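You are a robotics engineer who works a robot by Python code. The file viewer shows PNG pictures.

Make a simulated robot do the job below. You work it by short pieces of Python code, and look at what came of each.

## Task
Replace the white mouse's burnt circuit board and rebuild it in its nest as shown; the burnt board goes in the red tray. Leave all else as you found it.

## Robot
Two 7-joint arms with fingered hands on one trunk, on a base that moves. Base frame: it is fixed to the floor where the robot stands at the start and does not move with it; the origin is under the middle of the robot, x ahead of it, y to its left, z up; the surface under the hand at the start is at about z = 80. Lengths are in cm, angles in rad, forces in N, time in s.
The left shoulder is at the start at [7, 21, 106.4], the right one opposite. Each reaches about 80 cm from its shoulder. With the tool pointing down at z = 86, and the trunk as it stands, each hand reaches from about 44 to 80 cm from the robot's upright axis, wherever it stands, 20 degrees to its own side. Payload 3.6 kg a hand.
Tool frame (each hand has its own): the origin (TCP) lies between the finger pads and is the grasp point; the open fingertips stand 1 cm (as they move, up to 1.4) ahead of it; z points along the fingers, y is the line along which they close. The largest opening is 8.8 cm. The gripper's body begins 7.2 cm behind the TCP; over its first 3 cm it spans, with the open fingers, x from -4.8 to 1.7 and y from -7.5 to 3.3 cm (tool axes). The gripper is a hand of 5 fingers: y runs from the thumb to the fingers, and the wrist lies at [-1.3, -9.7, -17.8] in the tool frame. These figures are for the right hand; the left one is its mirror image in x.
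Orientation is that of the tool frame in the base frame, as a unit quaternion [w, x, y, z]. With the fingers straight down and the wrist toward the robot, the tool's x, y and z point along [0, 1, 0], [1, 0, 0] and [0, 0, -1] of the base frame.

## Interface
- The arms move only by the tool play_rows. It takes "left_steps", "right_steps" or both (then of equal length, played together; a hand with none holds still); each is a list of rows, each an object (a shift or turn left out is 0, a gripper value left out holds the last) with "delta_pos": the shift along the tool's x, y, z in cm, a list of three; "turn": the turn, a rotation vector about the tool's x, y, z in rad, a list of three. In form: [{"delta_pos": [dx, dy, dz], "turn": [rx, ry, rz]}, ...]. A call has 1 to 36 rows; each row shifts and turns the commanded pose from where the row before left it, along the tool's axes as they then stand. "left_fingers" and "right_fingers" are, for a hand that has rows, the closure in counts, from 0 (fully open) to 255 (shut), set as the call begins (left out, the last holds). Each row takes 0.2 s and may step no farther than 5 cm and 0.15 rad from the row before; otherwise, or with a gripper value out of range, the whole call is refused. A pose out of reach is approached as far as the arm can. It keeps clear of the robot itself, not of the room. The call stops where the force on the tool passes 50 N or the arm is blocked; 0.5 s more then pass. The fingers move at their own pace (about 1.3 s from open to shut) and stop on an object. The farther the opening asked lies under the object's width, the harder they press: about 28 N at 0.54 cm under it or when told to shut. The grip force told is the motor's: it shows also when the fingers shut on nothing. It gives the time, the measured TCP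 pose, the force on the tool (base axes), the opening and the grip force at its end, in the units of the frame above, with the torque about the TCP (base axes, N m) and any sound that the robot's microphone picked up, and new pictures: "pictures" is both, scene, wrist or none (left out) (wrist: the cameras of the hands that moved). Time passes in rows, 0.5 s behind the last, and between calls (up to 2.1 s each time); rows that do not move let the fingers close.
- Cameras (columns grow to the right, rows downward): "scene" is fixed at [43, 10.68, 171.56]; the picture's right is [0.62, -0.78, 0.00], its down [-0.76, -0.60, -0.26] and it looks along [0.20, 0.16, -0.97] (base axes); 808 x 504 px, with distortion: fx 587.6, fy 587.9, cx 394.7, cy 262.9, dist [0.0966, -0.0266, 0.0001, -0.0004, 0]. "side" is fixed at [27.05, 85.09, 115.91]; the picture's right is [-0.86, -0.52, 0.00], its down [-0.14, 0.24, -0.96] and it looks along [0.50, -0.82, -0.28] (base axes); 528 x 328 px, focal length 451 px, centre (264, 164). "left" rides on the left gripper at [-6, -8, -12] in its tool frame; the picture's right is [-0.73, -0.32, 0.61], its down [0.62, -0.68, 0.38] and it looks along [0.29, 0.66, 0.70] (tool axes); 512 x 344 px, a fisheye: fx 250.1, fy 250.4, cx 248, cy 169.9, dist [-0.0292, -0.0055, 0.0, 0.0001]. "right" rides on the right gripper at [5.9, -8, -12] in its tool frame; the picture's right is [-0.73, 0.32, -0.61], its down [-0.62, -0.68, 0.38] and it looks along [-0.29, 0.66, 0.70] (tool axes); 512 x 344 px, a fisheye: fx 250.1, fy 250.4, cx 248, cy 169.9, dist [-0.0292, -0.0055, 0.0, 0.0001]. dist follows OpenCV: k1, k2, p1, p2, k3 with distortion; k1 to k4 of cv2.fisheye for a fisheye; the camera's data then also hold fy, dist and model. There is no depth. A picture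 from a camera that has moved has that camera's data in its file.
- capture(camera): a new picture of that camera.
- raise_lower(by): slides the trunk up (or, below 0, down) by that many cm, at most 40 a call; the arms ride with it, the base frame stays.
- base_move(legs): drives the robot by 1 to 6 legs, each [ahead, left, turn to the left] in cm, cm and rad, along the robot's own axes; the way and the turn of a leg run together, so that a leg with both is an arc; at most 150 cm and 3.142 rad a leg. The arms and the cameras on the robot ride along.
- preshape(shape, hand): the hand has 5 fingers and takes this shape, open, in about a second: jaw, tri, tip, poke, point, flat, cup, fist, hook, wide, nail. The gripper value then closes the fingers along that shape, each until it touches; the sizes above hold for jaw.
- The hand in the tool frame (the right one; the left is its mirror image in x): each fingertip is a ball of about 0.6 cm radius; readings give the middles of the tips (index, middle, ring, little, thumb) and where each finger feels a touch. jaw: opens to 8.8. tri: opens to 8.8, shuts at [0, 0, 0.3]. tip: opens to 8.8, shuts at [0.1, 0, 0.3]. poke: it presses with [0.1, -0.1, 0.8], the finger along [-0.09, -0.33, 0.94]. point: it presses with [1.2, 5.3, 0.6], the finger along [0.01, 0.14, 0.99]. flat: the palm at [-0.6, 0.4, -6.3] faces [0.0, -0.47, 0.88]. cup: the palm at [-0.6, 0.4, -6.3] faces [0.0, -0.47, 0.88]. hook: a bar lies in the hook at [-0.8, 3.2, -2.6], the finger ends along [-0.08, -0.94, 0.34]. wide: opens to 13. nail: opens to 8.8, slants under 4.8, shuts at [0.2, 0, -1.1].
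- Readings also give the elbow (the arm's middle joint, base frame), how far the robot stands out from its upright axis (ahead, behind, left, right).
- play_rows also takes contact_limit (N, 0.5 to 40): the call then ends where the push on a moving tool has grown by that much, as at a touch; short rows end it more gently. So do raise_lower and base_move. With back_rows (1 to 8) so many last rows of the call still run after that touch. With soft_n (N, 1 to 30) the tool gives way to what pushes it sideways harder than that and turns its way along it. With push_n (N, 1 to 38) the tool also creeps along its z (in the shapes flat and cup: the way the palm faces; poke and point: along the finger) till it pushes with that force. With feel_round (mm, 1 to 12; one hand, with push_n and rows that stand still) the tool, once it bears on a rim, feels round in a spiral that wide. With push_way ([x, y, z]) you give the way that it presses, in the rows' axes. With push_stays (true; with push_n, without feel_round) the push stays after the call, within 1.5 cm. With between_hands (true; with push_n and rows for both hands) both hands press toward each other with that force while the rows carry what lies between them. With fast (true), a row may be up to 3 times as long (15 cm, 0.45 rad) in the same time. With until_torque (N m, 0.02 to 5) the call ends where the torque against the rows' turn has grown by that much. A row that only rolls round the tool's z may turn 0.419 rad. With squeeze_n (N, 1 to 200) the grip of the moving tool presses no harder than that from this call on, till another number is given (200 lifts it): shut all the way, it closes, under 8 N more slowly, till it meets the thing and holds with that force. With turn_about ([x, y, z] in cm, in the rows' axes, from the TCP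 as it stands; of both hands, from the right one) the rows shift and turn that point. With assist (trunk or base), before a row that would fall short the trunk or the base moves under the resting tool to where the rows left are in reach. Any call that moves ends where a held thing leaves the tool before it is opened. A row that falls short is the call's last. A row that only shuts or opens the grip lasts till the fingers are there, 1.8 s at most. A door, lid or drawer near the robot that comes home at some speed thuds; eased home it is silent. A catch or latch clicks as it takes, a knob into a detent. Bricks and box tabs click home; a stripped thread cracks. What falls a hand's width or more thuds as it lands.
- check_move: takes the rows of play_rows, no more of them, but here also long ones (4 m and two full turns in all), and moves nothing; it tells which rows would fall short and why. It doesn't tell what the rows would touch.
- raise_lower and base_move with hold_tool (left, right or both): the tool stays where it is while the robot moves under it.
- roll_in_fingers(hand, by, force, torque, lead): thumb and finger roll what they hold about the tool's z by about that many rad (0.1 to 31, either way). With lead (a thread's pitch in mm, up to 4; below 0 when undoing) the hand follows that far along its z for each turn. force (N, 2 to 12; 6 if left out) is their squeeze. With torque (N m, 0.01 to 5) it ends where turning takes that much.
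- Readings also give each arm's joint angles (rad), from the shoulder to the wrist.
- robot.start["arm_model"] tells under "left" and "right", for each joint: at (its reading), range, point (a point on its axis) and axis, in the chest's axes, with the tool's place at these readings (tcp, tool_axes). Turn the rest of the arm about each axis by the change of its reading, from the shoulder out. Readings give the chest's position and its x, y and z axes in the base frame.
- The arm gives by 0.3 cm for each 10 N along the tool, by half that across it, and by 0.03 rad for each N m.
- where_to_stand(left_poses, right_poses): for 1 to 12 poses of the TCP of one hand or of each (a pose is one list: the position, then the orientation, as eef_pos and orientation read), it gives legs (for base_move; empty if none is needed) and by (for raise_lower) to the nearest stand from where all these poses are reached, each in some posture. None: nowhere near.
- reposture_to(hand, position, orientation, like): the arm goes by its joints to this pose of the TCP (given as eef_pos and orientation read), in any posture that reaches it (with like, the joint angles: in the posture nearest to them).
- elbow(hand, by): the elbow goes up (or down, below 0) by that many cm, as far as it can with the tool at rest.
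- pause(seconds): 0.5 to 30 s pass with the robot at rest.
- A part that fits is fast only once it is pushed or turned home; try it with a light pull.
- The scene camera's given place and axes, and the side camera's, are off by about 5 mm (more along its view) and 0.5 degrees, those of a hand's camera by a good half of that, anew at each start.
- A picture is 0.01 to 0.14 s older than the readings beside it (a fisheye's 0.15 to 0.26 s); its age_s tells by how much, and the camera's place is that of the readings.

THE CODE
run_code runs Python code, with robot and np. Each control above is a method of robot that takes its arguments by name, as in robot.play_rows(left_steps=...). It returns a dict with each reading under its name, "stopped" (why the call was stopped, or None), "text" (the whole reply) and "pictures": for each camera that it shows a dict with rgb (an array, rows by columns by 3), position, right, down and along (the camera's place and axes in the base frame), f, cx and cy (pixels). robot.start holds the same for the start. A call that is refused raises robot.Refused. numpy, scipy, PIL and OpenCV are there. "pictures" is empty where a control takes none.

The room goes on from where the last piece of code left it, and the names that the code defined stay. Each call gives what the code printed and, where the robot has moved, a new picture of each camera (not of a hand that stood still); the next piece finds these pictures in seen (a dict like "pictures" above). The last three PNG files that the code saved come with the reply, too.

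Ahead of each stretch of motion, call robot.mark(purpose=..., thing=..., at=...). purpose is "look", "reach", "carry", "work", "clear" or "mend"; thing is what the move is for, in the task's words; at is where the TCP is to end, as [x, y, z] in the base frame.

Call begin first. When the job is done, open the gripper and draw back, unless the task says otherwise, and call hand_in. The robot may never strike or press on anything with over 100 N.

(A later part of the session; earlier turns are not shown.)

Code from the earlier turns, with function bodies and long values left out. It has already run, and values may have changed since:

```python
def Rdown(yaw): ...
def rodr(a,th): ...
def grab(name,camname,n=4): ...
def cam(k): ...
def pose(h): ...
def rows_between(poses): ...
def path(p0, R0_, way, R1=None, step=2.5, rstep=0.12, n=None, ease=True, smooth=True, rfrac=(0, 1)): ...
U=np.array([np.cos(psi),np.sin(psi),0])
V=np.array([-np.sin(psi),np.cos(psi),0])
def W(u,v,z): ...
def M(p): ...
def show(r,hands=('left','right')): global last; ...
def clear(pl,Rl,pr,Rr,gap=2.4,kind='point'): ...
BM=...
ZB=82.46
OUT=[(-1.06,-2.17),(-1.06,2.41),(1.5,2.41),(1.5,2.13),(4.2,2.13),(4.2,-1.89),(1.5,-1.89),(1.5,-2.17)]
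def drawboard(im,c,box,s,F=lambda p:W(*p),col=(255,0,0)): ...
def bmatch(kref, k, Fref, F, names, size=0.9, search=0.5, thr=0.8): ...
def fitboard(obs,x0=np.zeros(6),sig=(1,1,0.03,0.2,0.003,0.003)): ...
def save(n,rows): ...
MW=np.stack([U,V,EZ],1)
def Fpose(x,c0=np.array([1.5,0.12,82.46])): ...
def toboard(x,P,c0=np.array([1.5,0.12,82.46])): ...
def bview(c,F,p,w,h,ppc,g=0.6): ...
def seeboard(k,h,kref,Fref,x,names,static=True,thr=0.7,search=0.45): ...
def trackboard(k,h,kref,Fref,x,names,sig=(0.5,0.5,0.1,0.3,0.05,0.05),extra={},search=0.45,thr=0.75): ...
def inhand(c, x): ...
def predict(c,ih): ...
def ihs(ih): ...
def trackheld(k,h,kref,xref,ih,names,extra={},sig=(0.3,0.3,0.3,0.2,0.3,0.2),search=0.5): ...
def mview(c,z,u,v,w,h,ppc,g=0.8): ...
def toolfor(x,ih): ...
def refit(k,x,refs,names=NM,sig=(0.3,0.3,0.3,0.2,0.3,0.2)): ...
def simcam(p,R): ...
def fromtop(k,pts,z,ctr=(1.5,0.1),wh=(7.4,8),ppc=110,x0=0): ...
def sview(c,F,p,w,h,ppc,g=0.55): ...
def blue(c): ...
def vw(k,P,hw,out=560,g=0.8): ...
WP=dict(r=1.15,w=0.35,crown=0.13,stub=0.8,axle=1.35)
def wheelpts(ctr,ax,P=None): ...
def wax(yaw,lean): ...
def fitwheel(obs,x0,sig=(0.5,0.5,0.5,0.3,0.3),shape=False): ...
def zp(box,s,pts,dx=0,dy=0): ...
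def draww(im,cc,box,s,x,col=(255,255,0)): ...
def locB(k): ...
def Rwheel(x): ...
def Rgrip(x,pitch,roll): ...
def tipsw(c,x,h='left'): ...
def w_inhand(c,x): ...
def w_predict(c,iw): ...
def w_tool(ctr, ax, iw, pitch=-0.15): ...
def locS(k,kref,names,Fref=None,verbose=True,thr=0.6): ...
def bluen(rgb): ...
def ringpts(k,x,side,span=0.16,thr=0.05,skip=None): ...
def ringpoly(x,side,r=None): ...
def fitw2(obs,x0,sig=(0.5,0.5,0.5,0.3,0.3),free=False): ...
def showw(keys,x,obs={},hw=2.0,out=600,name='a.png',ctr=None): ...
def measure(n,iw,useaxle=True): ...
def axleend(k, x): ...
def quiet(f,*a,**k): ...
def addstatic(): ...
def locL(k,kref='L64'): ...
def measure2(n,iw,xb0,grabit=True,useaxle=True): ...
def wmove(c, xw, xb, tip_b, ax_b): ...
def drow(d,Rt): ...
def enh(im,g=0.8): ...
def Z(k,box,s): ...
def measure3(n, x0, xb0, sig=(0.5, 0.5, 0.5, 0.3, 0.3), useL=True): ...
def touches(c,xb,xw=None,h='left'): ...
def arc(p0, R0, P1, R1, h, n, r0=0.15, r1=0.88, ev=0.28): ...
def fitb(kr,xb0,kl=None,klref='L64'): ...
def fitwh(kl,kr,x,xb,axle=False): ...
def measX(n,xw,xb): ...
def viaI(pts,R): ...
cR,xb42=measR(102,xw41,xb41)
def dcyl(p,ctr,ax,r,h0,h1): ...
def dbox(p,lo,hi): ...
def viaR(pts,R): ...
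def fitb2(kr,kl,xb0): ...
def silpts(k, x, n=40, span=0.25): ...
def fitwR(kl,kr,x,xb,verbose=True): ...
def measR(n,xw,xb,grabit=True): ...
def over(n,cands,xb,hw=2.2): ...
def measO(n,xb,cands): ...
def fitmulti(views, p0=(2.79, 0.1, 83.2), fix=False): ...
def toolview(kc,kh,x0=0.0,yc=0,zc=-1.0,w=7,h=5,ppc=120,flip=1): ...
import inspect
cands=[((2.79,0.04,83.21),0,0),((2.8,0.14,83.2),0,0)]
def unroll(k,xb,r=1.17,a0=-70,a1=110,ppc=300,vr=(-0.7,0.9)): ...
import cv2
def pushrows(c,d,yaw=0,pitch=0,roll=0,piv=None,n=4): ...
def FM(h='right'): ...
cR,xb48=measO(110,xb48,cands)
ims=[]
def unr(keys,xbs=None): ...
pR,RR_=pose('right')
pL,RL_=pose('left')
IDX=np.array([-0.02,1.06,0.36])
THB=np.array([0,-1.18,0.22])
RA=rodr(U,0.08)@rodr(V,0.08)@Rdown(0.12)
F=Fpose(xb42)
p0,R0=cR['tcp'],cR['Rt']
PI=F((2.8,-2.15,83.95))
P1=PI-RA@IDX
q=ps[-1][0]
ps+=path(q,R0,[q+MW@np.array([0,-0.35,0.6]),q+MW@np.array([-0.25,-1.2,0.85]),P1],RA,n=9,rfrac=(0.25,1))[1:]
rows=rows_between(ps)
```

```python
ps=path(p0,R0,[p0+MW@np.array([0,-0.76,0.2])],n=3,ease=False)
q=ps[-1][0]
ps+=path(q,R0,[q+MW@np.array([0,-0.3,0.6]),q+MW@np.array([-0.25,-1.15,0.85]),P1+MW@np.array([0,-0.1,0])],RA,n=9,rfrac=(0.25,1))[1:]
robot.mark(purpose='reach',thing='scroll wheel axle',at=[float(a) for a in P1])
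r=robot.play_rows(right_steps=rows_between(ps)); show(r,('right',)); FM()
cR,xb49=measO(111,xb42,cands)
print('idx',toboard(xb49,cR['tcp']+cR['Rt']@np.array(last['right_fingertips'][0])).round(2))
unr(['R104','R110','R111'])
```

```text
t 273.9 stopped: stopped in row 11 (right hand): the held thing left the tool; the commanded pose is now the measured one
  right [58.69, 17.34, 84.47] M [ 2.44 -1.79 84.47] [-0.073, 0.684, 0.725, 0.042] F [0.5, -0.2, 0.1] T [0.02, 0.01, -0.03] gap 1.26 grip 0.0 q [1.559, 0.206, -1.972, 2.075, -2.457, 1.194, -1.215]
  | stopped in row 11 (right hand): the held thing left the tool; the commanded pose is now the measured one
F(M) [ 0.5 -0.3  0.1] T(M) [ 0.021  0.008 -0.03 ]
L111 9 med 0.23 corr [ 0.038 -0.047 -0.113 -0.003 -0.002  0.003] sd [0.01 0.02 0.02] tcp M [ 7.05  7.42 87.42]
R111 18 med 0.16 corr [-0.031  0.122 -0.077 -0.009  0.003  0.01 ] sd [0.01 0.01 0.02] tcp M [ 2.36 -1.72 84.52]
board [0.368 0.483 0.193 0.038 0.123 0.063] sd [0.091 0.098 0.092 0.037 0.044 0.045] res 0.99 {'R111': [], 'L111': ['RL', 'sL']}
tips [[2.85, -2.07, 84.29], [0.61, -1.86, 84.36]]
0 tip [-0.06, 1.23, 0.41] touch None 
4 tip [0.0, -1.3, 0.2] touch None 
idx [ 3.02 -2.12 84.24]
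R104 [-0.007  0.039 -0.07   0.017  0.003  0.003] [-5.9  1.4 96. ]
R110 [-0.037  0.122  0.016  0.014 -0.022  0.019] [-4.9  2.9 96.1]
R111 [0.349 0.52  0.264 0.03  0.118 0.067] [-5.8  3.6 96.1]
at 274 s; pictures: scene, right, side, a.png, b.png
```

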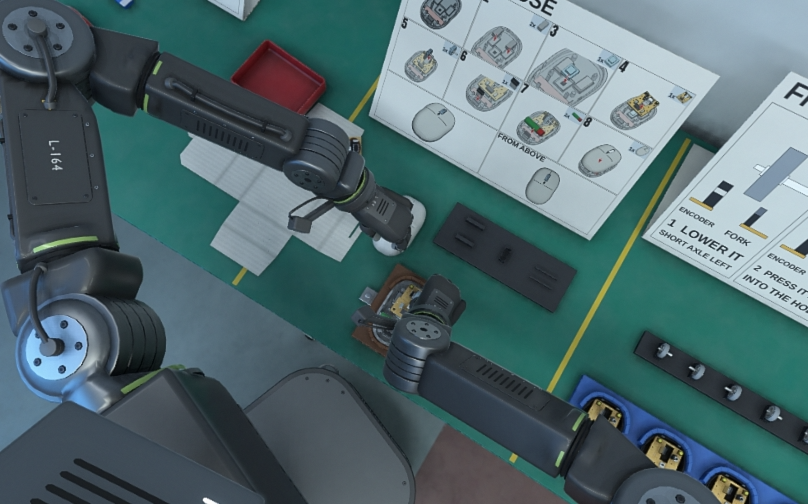

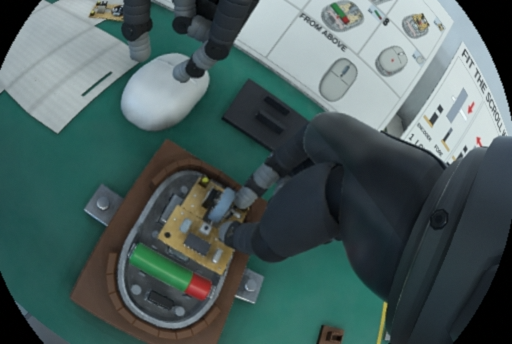

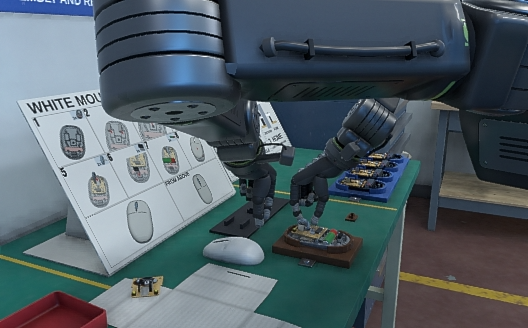

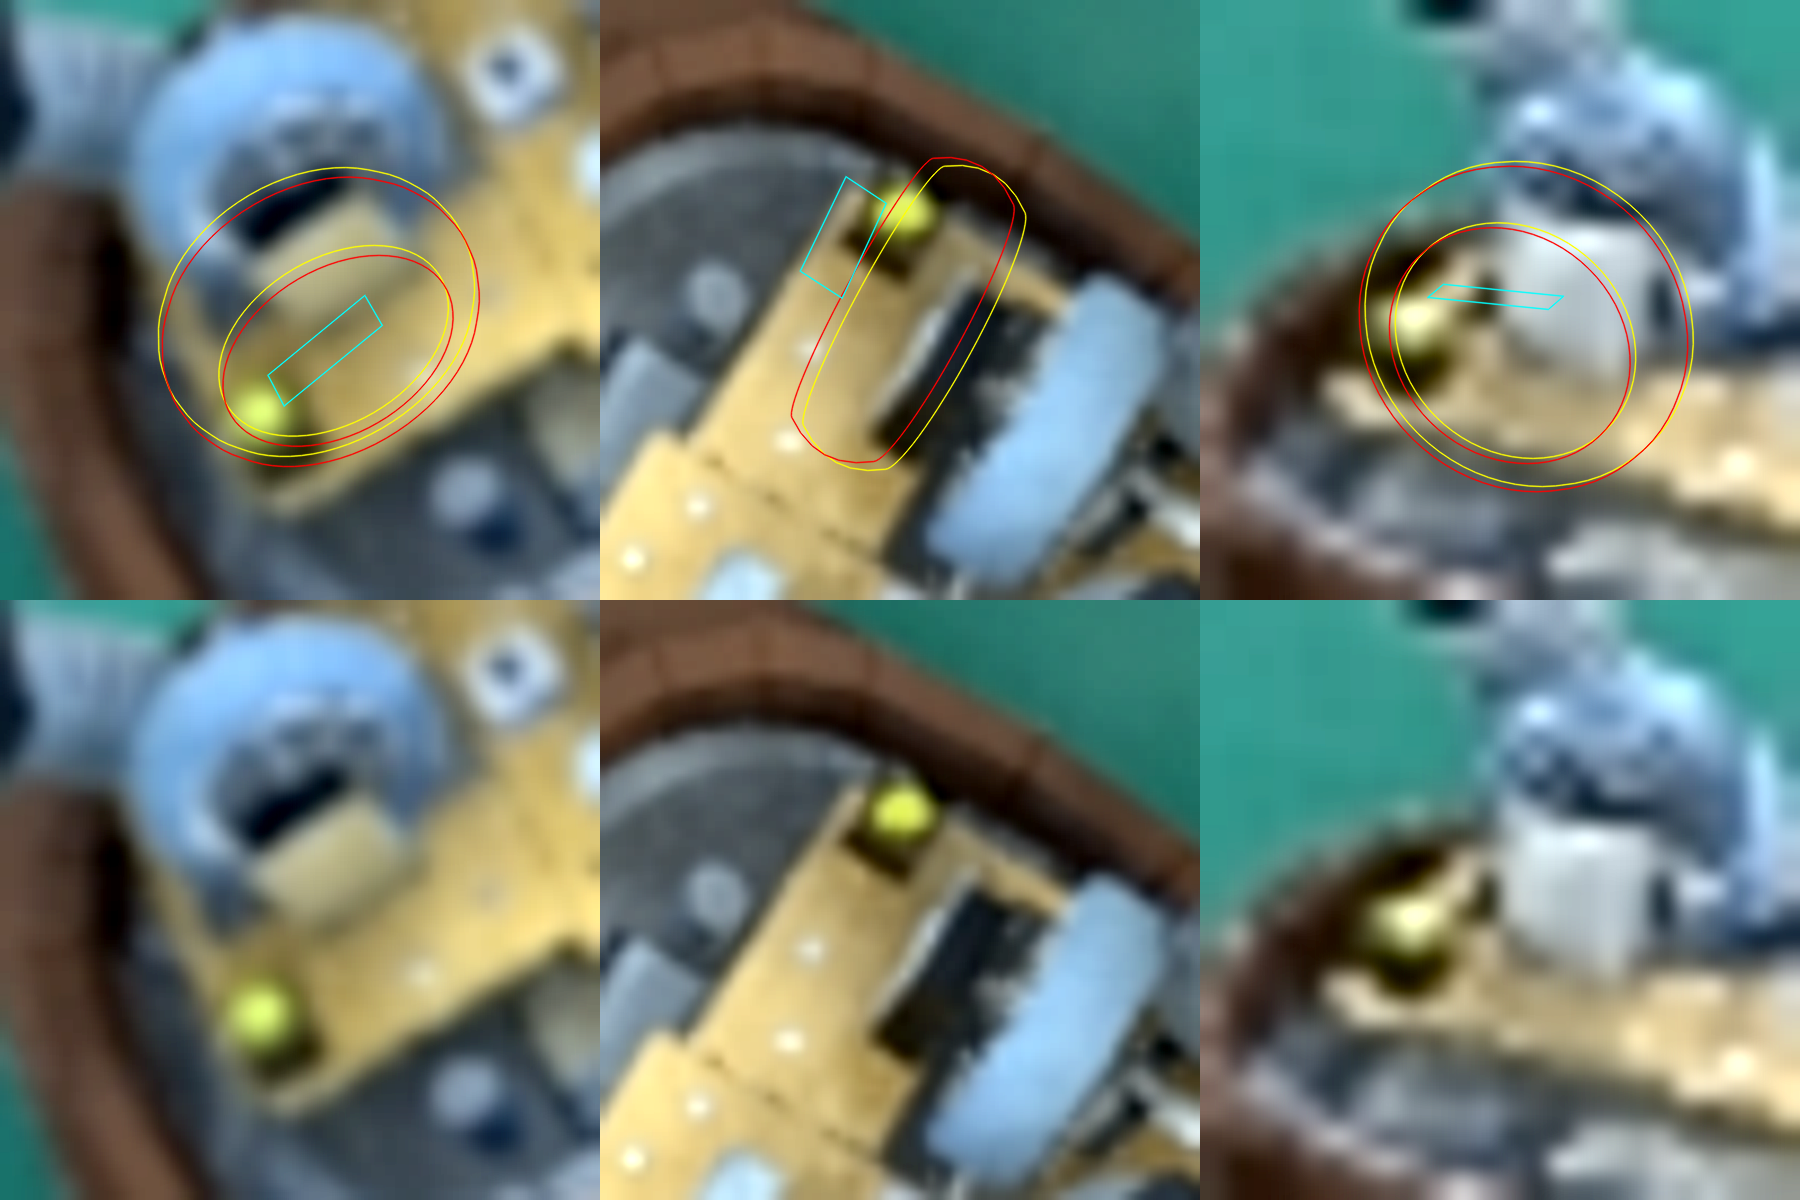

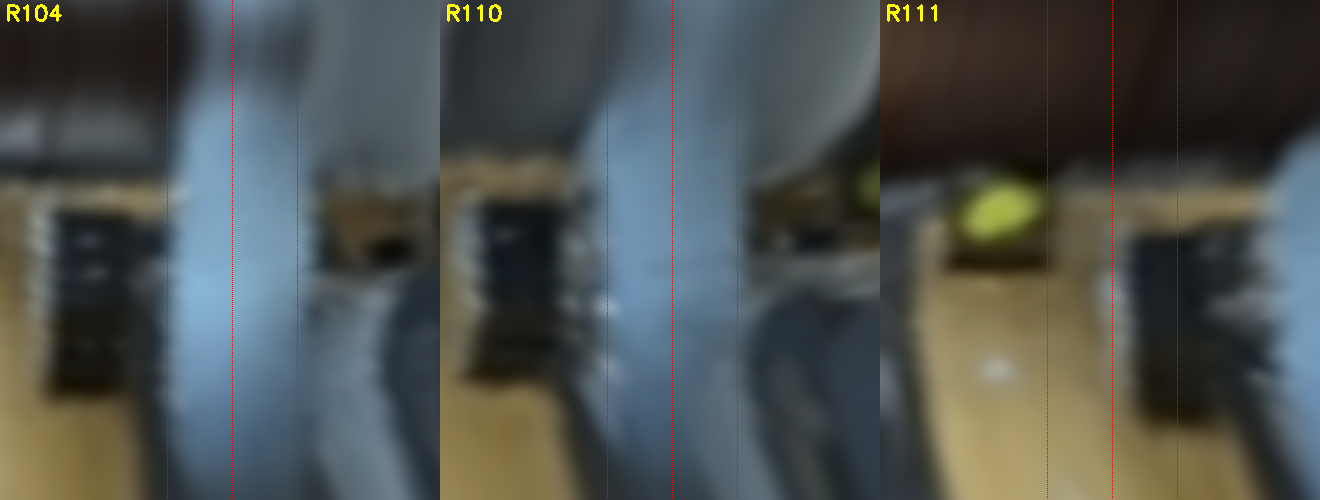

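```python
grab('S111','scene',n=6)
F=Fpose(xb42)
ims=[]
for k in ('L111','R111','D111','S111'):
    cc,b2,s2,im=vw(k,F((1.5,-0.3,82.8)),4.8,880,0.8)
    ims.append(enh(im,0.9))
save('a.png',[ims[:2],ims[2:]])
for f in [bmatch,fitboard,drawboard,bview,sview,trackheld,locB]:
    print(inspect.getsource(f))
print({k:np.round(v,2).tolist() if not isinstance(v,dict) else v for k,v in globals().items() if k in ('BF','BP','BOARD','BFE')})
```

```text
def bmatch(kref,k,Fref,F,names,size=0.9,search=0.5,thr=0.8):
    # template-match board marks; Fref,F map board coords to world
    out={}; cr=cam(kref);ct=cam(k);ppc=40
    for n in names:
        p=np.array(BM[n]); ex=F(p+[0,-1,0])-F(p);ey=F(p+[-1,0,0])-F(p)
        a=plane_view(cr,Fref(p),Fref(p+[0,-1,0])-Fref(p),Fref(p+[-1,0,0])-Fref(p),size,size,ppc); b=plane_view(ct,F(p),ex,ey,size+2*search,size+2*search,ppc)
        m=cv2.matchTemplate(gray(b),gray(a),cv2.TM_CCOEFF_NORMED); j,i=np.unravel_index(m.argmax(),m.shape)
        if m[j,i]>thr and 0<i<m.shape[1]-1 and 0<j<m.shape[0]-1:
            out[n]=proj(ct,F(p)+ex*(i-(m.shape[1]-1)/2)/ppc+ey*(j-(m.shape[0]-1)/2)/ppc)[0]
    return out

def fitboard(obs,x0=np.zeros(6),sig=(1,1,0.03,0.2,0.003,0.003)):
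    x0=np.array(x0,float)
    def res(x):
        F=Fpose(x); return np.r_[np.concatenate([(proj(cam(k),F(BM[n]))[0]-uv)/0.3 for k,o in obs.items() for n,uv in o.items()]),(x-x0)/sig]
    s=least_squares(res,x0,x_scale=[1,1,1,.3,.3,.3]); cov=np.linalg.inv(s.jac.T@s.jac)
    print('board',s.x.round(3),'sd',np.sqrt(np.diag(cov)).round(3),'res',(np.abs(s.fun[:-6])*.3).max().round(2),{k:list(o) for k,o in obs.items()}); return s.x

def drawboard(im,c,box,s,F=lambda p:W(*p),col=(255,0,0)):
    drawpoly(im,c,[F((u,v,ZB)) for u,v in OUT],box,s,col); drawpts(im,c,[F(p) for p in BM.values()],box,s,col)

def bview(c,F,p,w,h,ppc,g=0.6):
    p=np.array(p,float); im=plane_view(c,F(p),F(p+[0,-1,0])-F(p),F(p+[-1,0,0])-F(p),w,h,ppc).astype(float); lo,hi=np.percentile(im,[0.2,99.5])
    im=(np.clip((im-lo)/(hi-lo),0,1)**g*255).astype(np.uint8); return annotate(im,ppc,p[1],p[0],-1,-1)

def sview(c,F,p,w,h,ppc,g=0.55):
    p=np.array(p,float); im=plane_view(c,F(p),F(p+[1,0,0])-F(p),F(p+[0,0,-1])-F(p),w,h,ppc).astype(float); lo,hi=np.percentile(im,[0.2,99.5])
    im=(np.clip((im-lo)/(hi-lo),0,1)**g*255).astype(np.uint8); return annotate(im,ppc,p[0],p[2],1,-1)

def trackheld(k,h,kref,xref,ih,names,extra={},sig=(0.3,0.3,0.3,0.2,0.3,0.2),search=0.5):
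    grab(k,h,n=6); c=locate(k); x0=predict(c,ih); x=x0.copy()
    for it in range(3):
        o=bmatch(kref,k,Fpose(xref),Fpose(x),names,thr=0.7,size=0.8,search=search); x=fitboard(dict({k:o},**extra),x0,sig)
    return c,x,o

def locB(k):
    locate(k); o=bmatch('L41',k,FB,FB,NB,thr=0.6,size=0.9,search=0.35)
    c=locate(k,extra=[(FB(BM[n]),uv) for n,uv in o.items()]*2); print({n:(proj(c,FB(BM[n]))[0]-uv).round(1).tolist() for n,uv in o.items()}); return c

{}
at 274 s; pictures: a.png
```

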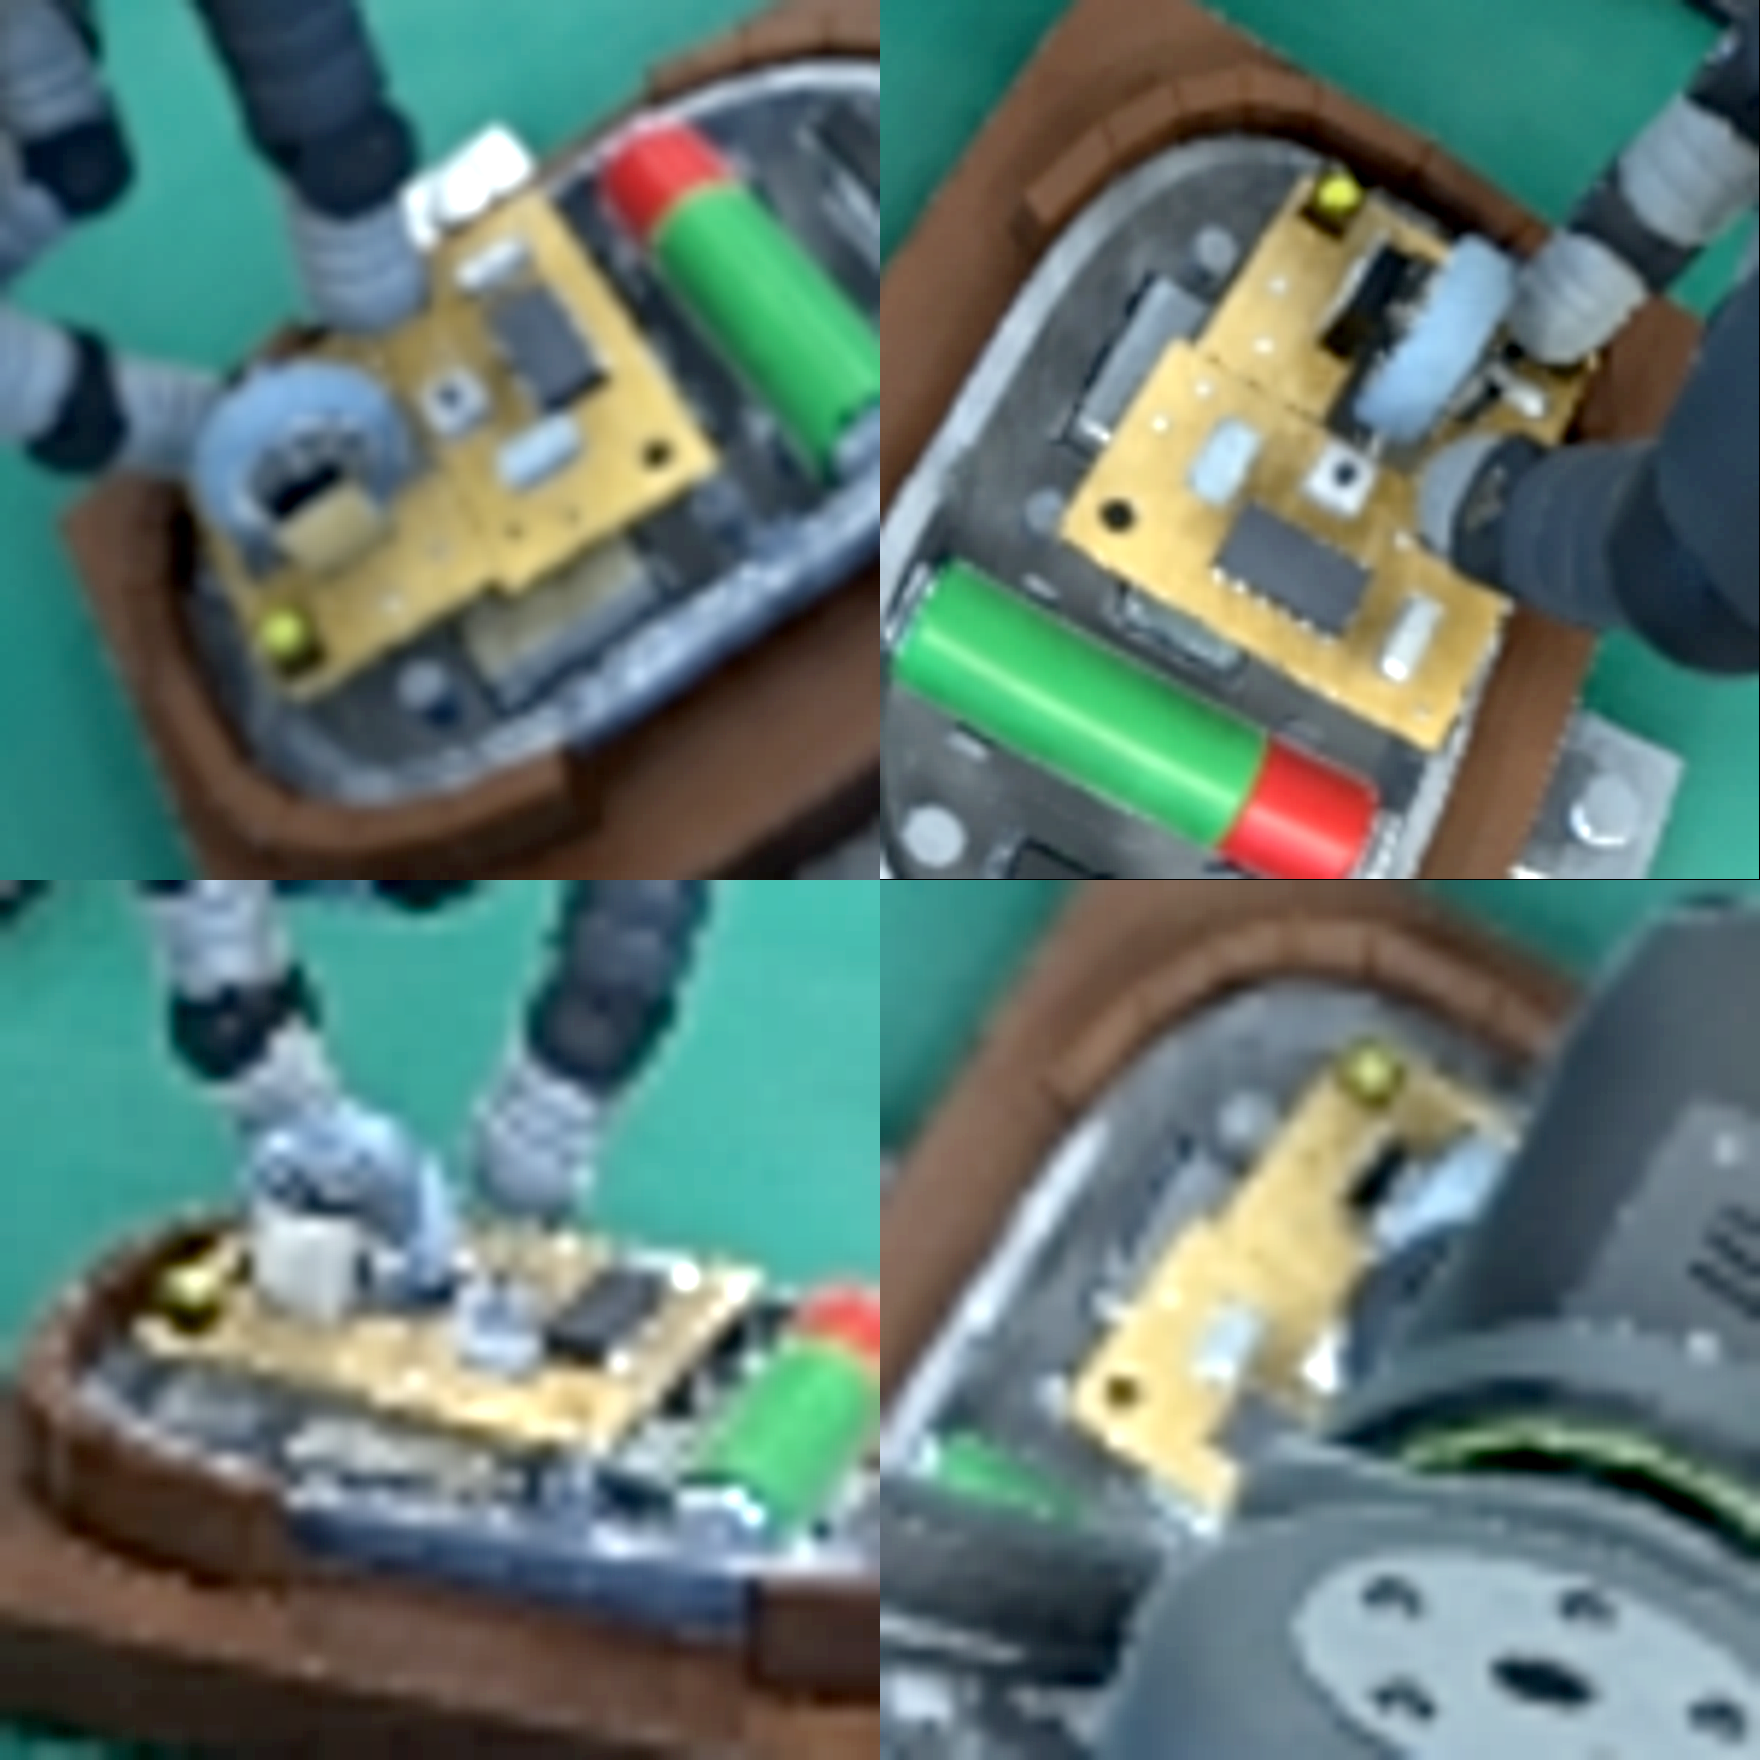

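```python
print(BM); print(OUT,ZB)
x=np.array([0.15,-0.8,0.3,-0.1,0,0.0])
for it in range(4):
    ob={'R111':bmatch('R102','R111',Fpose(xb42),Fpose(x),list(BM),thr=0.75,size=0.8,search=0.5),'L111':bmatch('L102','L111',Fpose(xb42),Fpose(x),list(BM),thr=0.75,size=0.8,search=0.5)}
    ob={k:{n:v for n,v in o.items() if n in ['bL','RL','RR','pRL','sL','FL']} for k,o in ob.items()}
    x=fitboard(ob,x,sig=(1,1,1,0.5,0.3,0.3))
xb50=x
ims=[]
for k in ('L111','R111','D111','S111'):
    cc,b2,s2,im=vw(k,Fpose(xb42)((1.5,-0.3,82.8)),4.8,880,0.8); im=np.ascontiguousarray(enh(im,0.9))
    drawboard(im,cc,b2,s2,Fpose(xb50)); drawboard(im,cc,b2,s2,Fpose(xb42),(0,0,255))
    ims.append(im)
save('a.png',[ims[:2],ims[2:]])
```

```text
{'RR': (np.float64(-1.0890589977962883), np.float64(-2.1702223522162982), np.float64(82.40138468231908)), 'RL': (np.float64(-1.026411714141476), np.float64(2.4084337038332557), np.float64(82.47734567307201)), 'sL': (np.float64(1.501207647452318), np.float64(2.3986956404623703), np.float64(82.49908317449666)), 'sR': (1.5, -2.17, 82.45), 'bR': (np.float64(3.7506122748153965), np.float64(-1.4620911060696482), np.float64(83.01468412796704)), 'bL': (np.float64(3.794365595510821), np.float64(1.6401180204300472), np.float64(82.9949452744837)), 'dpi': (np.float64(1.0274777607225878), np.float64(0.11737143731545979), np.float64(82.85602506676753)), 'pRL': (np.float64(-0.5188502231225172), np.float64(1.9371068680346986), np.float64(82.50630533330259)), 'pFR': (np.float64(3.1208533681518267), np.float64(-1.464175444572041), np.float64(82.44172129975217)), 'FL': (4.2, 2.13, 82.46), 'FR': (4.2, -1.89, 82.46)}
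[(-1.06, -2.17), (-1.06, 2.41), (1.5, 2.41), (1.5, 2.13), (4.2, 2.13), (4.2, -1.89), (1.5, -1.89), (1.5, -2.17)] 82.46
board [ 0.097 -0.687  0.291 -0.052 -0.047 -0.007] sd [0.012 0.009 0.078 0.004 0.038 0.008] res 6.03 {'R111': ['RL', 'sL', 'bL', 'pRL', 'FL'], 'L111': ['RL', 'sL', 'bL', 'pRL', 'FL']}
board [ 0.087 -0.689  0.389 -0.056 -0.099  0.007] sd [0.012 0.009 0.076 0.004 0.037 0.008] res 6.04 {'R111': ['RL', 'sL', 'bL', 'pRL', 'FL'], 'L111': ['RL', 'sL', 'bL', 'pRL', 'FL']}
board [ 0.035 -0.663  0.599 -0.064 -0.223  0.01 ] sd [0.013 0.015 0.09  0.006 0.047 0.01 ] res 0.72 {'R111': ['RL', 'sL', 'bL', 'pRL'], 'L111': ['RL', 'bL', 'pRL', 'FL']}
board [ 0.03  -0.61   0.843 -0.072 -0.347  0.03 ] sd [0.01  0.012 0.026 0.004 0.015 0.008] res 0.6 {'R111': ['RL', 'sL', 'bL', 'pRL'], 'L111': ['RR', 'RL', 'bL', 'pRL', 'FL']}
at 274 s; pictures: a.png
```

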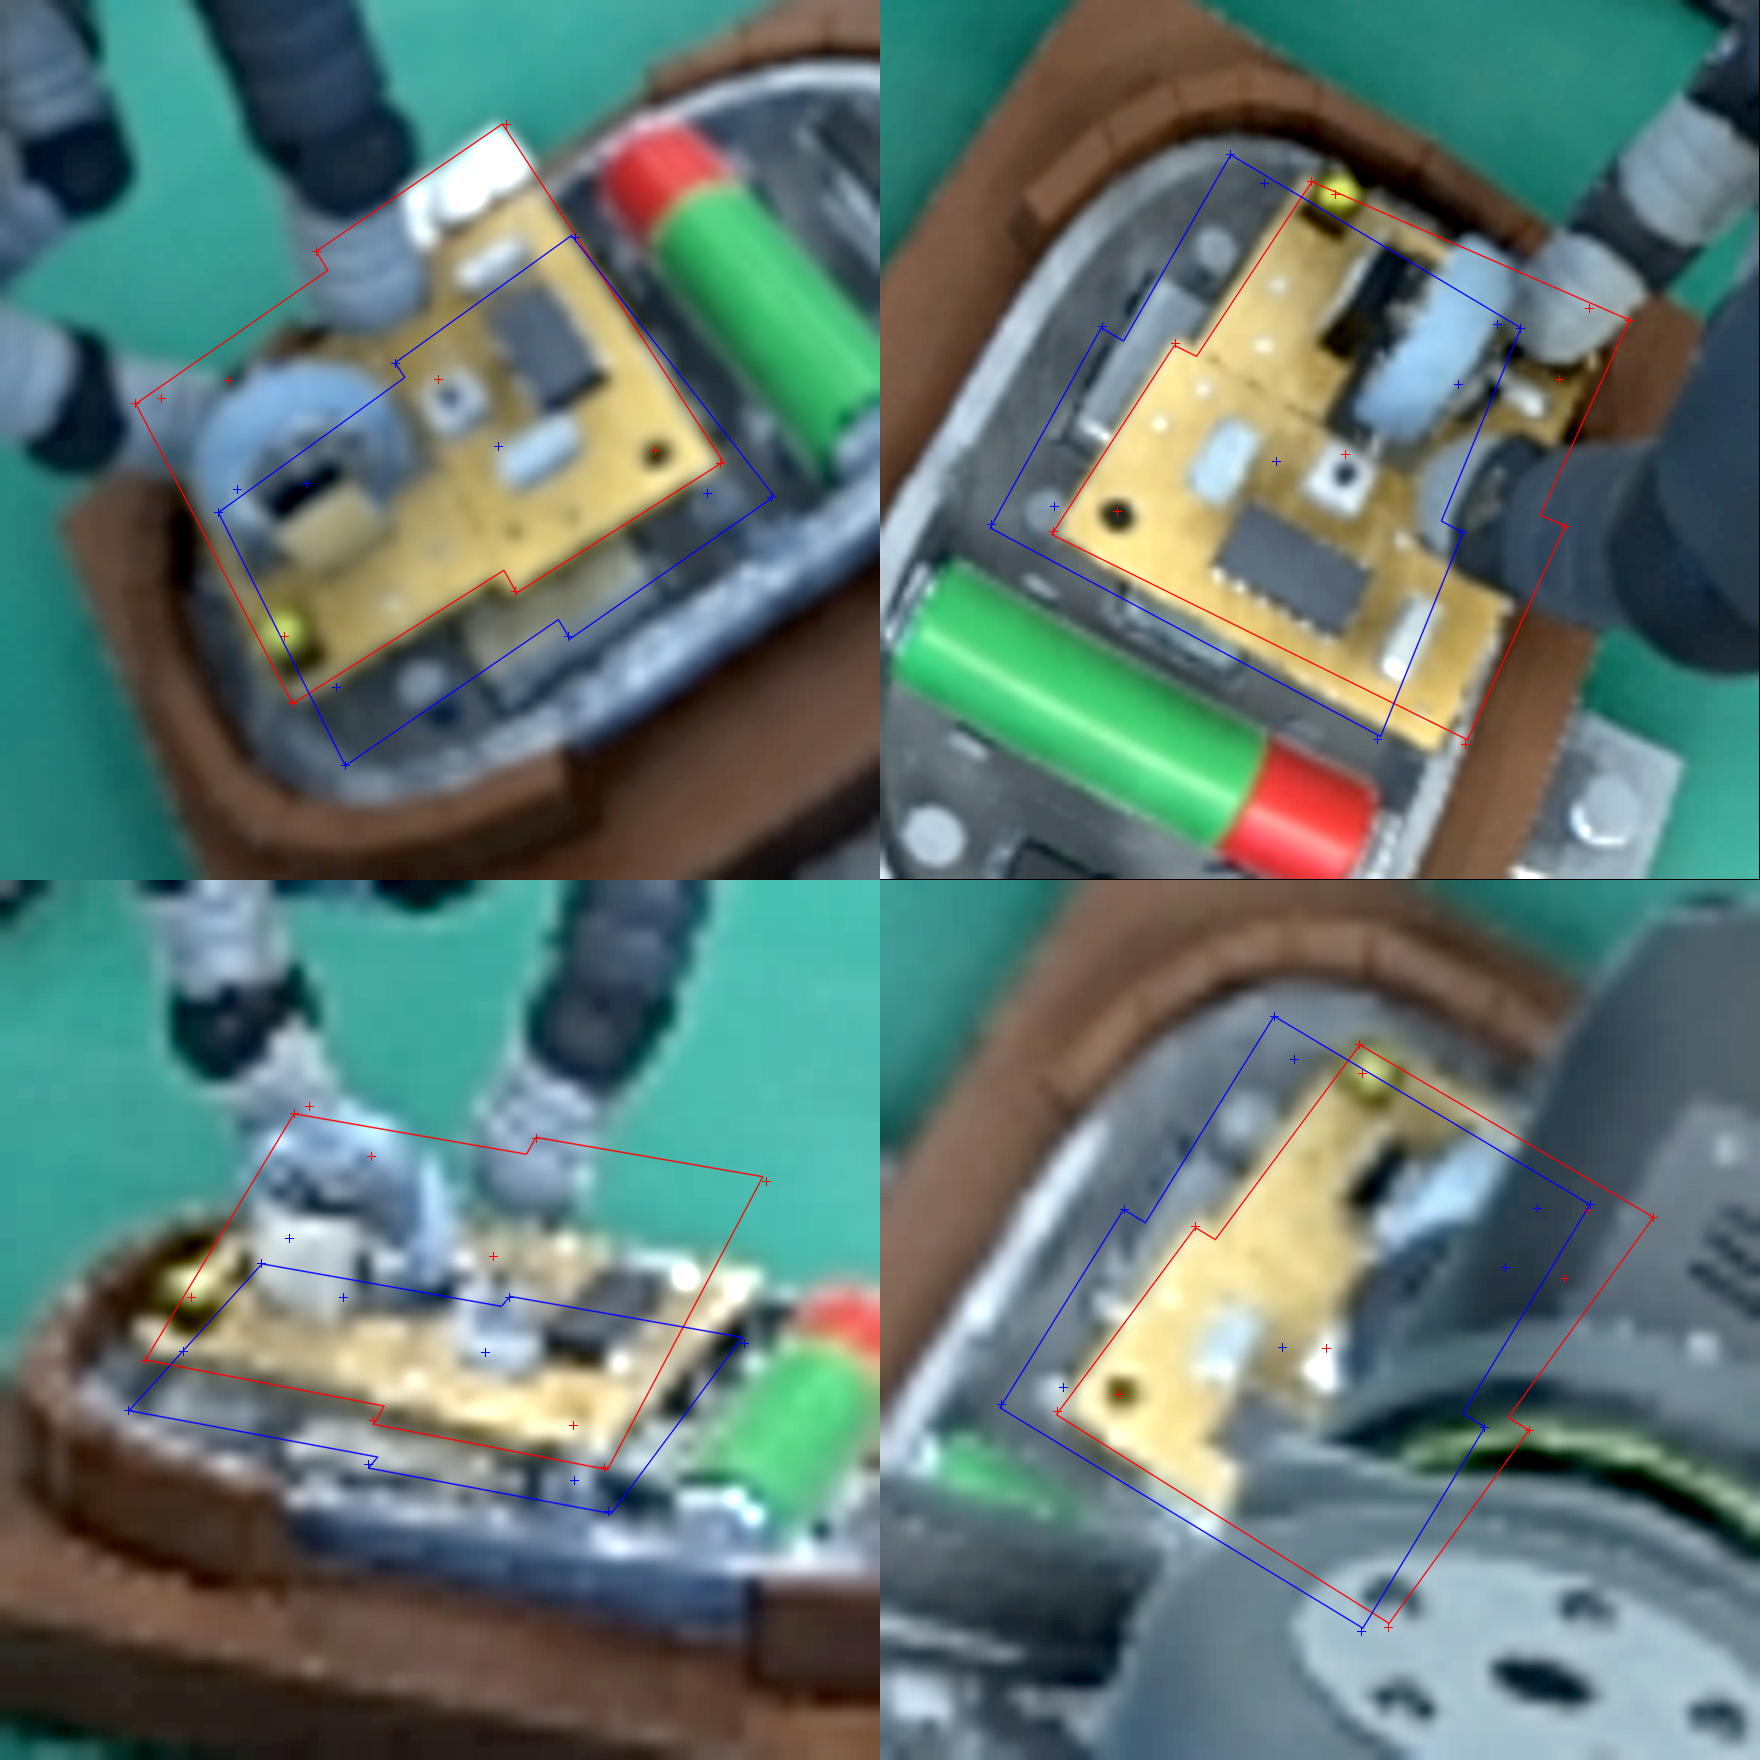

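```python
def pick(k,P,hw,out,pts):
    cc,b2,s2,im=vw(k,P,hw,out,0.8)
    return {n:np.array([b2[0]+(x+0.5)/s2-0.5,b2[1]+(y+0.5)/s2-0.5]) for n,(x,y) in pts.items()}
P_=Fpose(xb42)((1.5,-0.3,82.8))
ob={'L111':pick('L111',P_,4.8,880,dict(RL=(718,462),RR=(540,195),pRL=(655,453),bL=(283,633),FL=(298,703),dpi=(450,398))),
    'R111':pick('R111',P_,4.8,880,dict(RL=(183,530),RR=(556,751),pRL=(238,516),bL=(458,192),sL=(297,342),dpi=(464,473)))}
x=fitboard(ob,np.array([0.1,-0.7,0.3,-0.05,0,0.0]),sig=(1,1,1,0.5,0.3,0.3))
for it in range(2):
    ob={'R111':bmatch('R102','R111',Fpose(xb42),Fpose(x),['bL','RL','RR','pRL','sL','dpi'],thr=0.7,size=0.7,search=0.2),'L111':bmatch('L102','L111',Fpose(xb42),Fpose(x),['bL','RL','pRL','sL','FL','dpi'],thr=0.7,size=0.7,search=0.2)}
    x=fitboard(ob,x,sig=(1,1,1,0.5,0.3,0.3))
xb50=x
ims=[]
for k in ('L111','R111','D111','S111'):
    cc,b2,s2,im=vw(k,P_,4.8,880,0.8); im=np.ascontiguousarray(enh(im,0.9))
    drawboard(im,cc,b2,s2,Fpose(xb50))
    ims.append(im)
save('b.png',[ims[:2],ims[2:]])
over(111,cands,xb50)
unr(['R104','R110','R111'],[quiet(fitb2,'R104','L104',xb48),xb48,xb50]); import os; os.rename('b.png','c.png'); save('b.png',[ims[:2],ims[2:]])
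for n in ('RL','RR','FL','FR'): print(n,M(Fpose(xb50)(BM[n])).round(2))
```

```text
board [ 0.107 -0.681  0.233 -0.034 -0.023 -0.017] sd [0.008 0.009 0.02  0.004 0.009 0.008] res 1.15 {'L111': ['RL', 'RR', 'pRL', 'bL', 'FL', 'dpi'], 'R111': ['RL', 'RR', 'pRL', 'bL', 'sL', 'dpi']}
board [ 0.078 -0.685  0.341 -0.049 -0.099 -0.003] sd [0.013 0.009 0.038 0.005 0.022 0.01 ] res 0.46 {'R111': ['bL', 'RL', 'pRL', 'sL', 'dpi'], 'L111': ['bL', 'RL', 'pRL', 'dpi']}
board [ 0.048 -0.68   0.403 -0.056 -0.122  0.009] sd [0.011 0.009 0.037 0.005 0.021 0.009] res 1.14 {'R111': ['bL', 'RL', 'pRL', 'sL', 'dpi'], 'L111': ['bL', 'RL', 'pRL', 'FL', 'dpi']}
R104 [-0.007  0.039 -0.07   0.017  0.003  0.003] [-5.9  1.4 96. ]
R110 [-0.037  0.121  0.012  0.015 -0.022  0.018] [-4.8  2.9 96.2]
R111 [ 0.048 -0.68   0.403 -0.056 -0.122  0.009] [-4.9  0.8 96.9]
RL [-0.85  1.85 82.62]
RR [-1.16 -2.69 83.11]
FL [ 4.35  1.28 82.59]
FR [ 4.13 -2.7  83.08]
at 274 s; pictures: a.png, c.png, b.png
```

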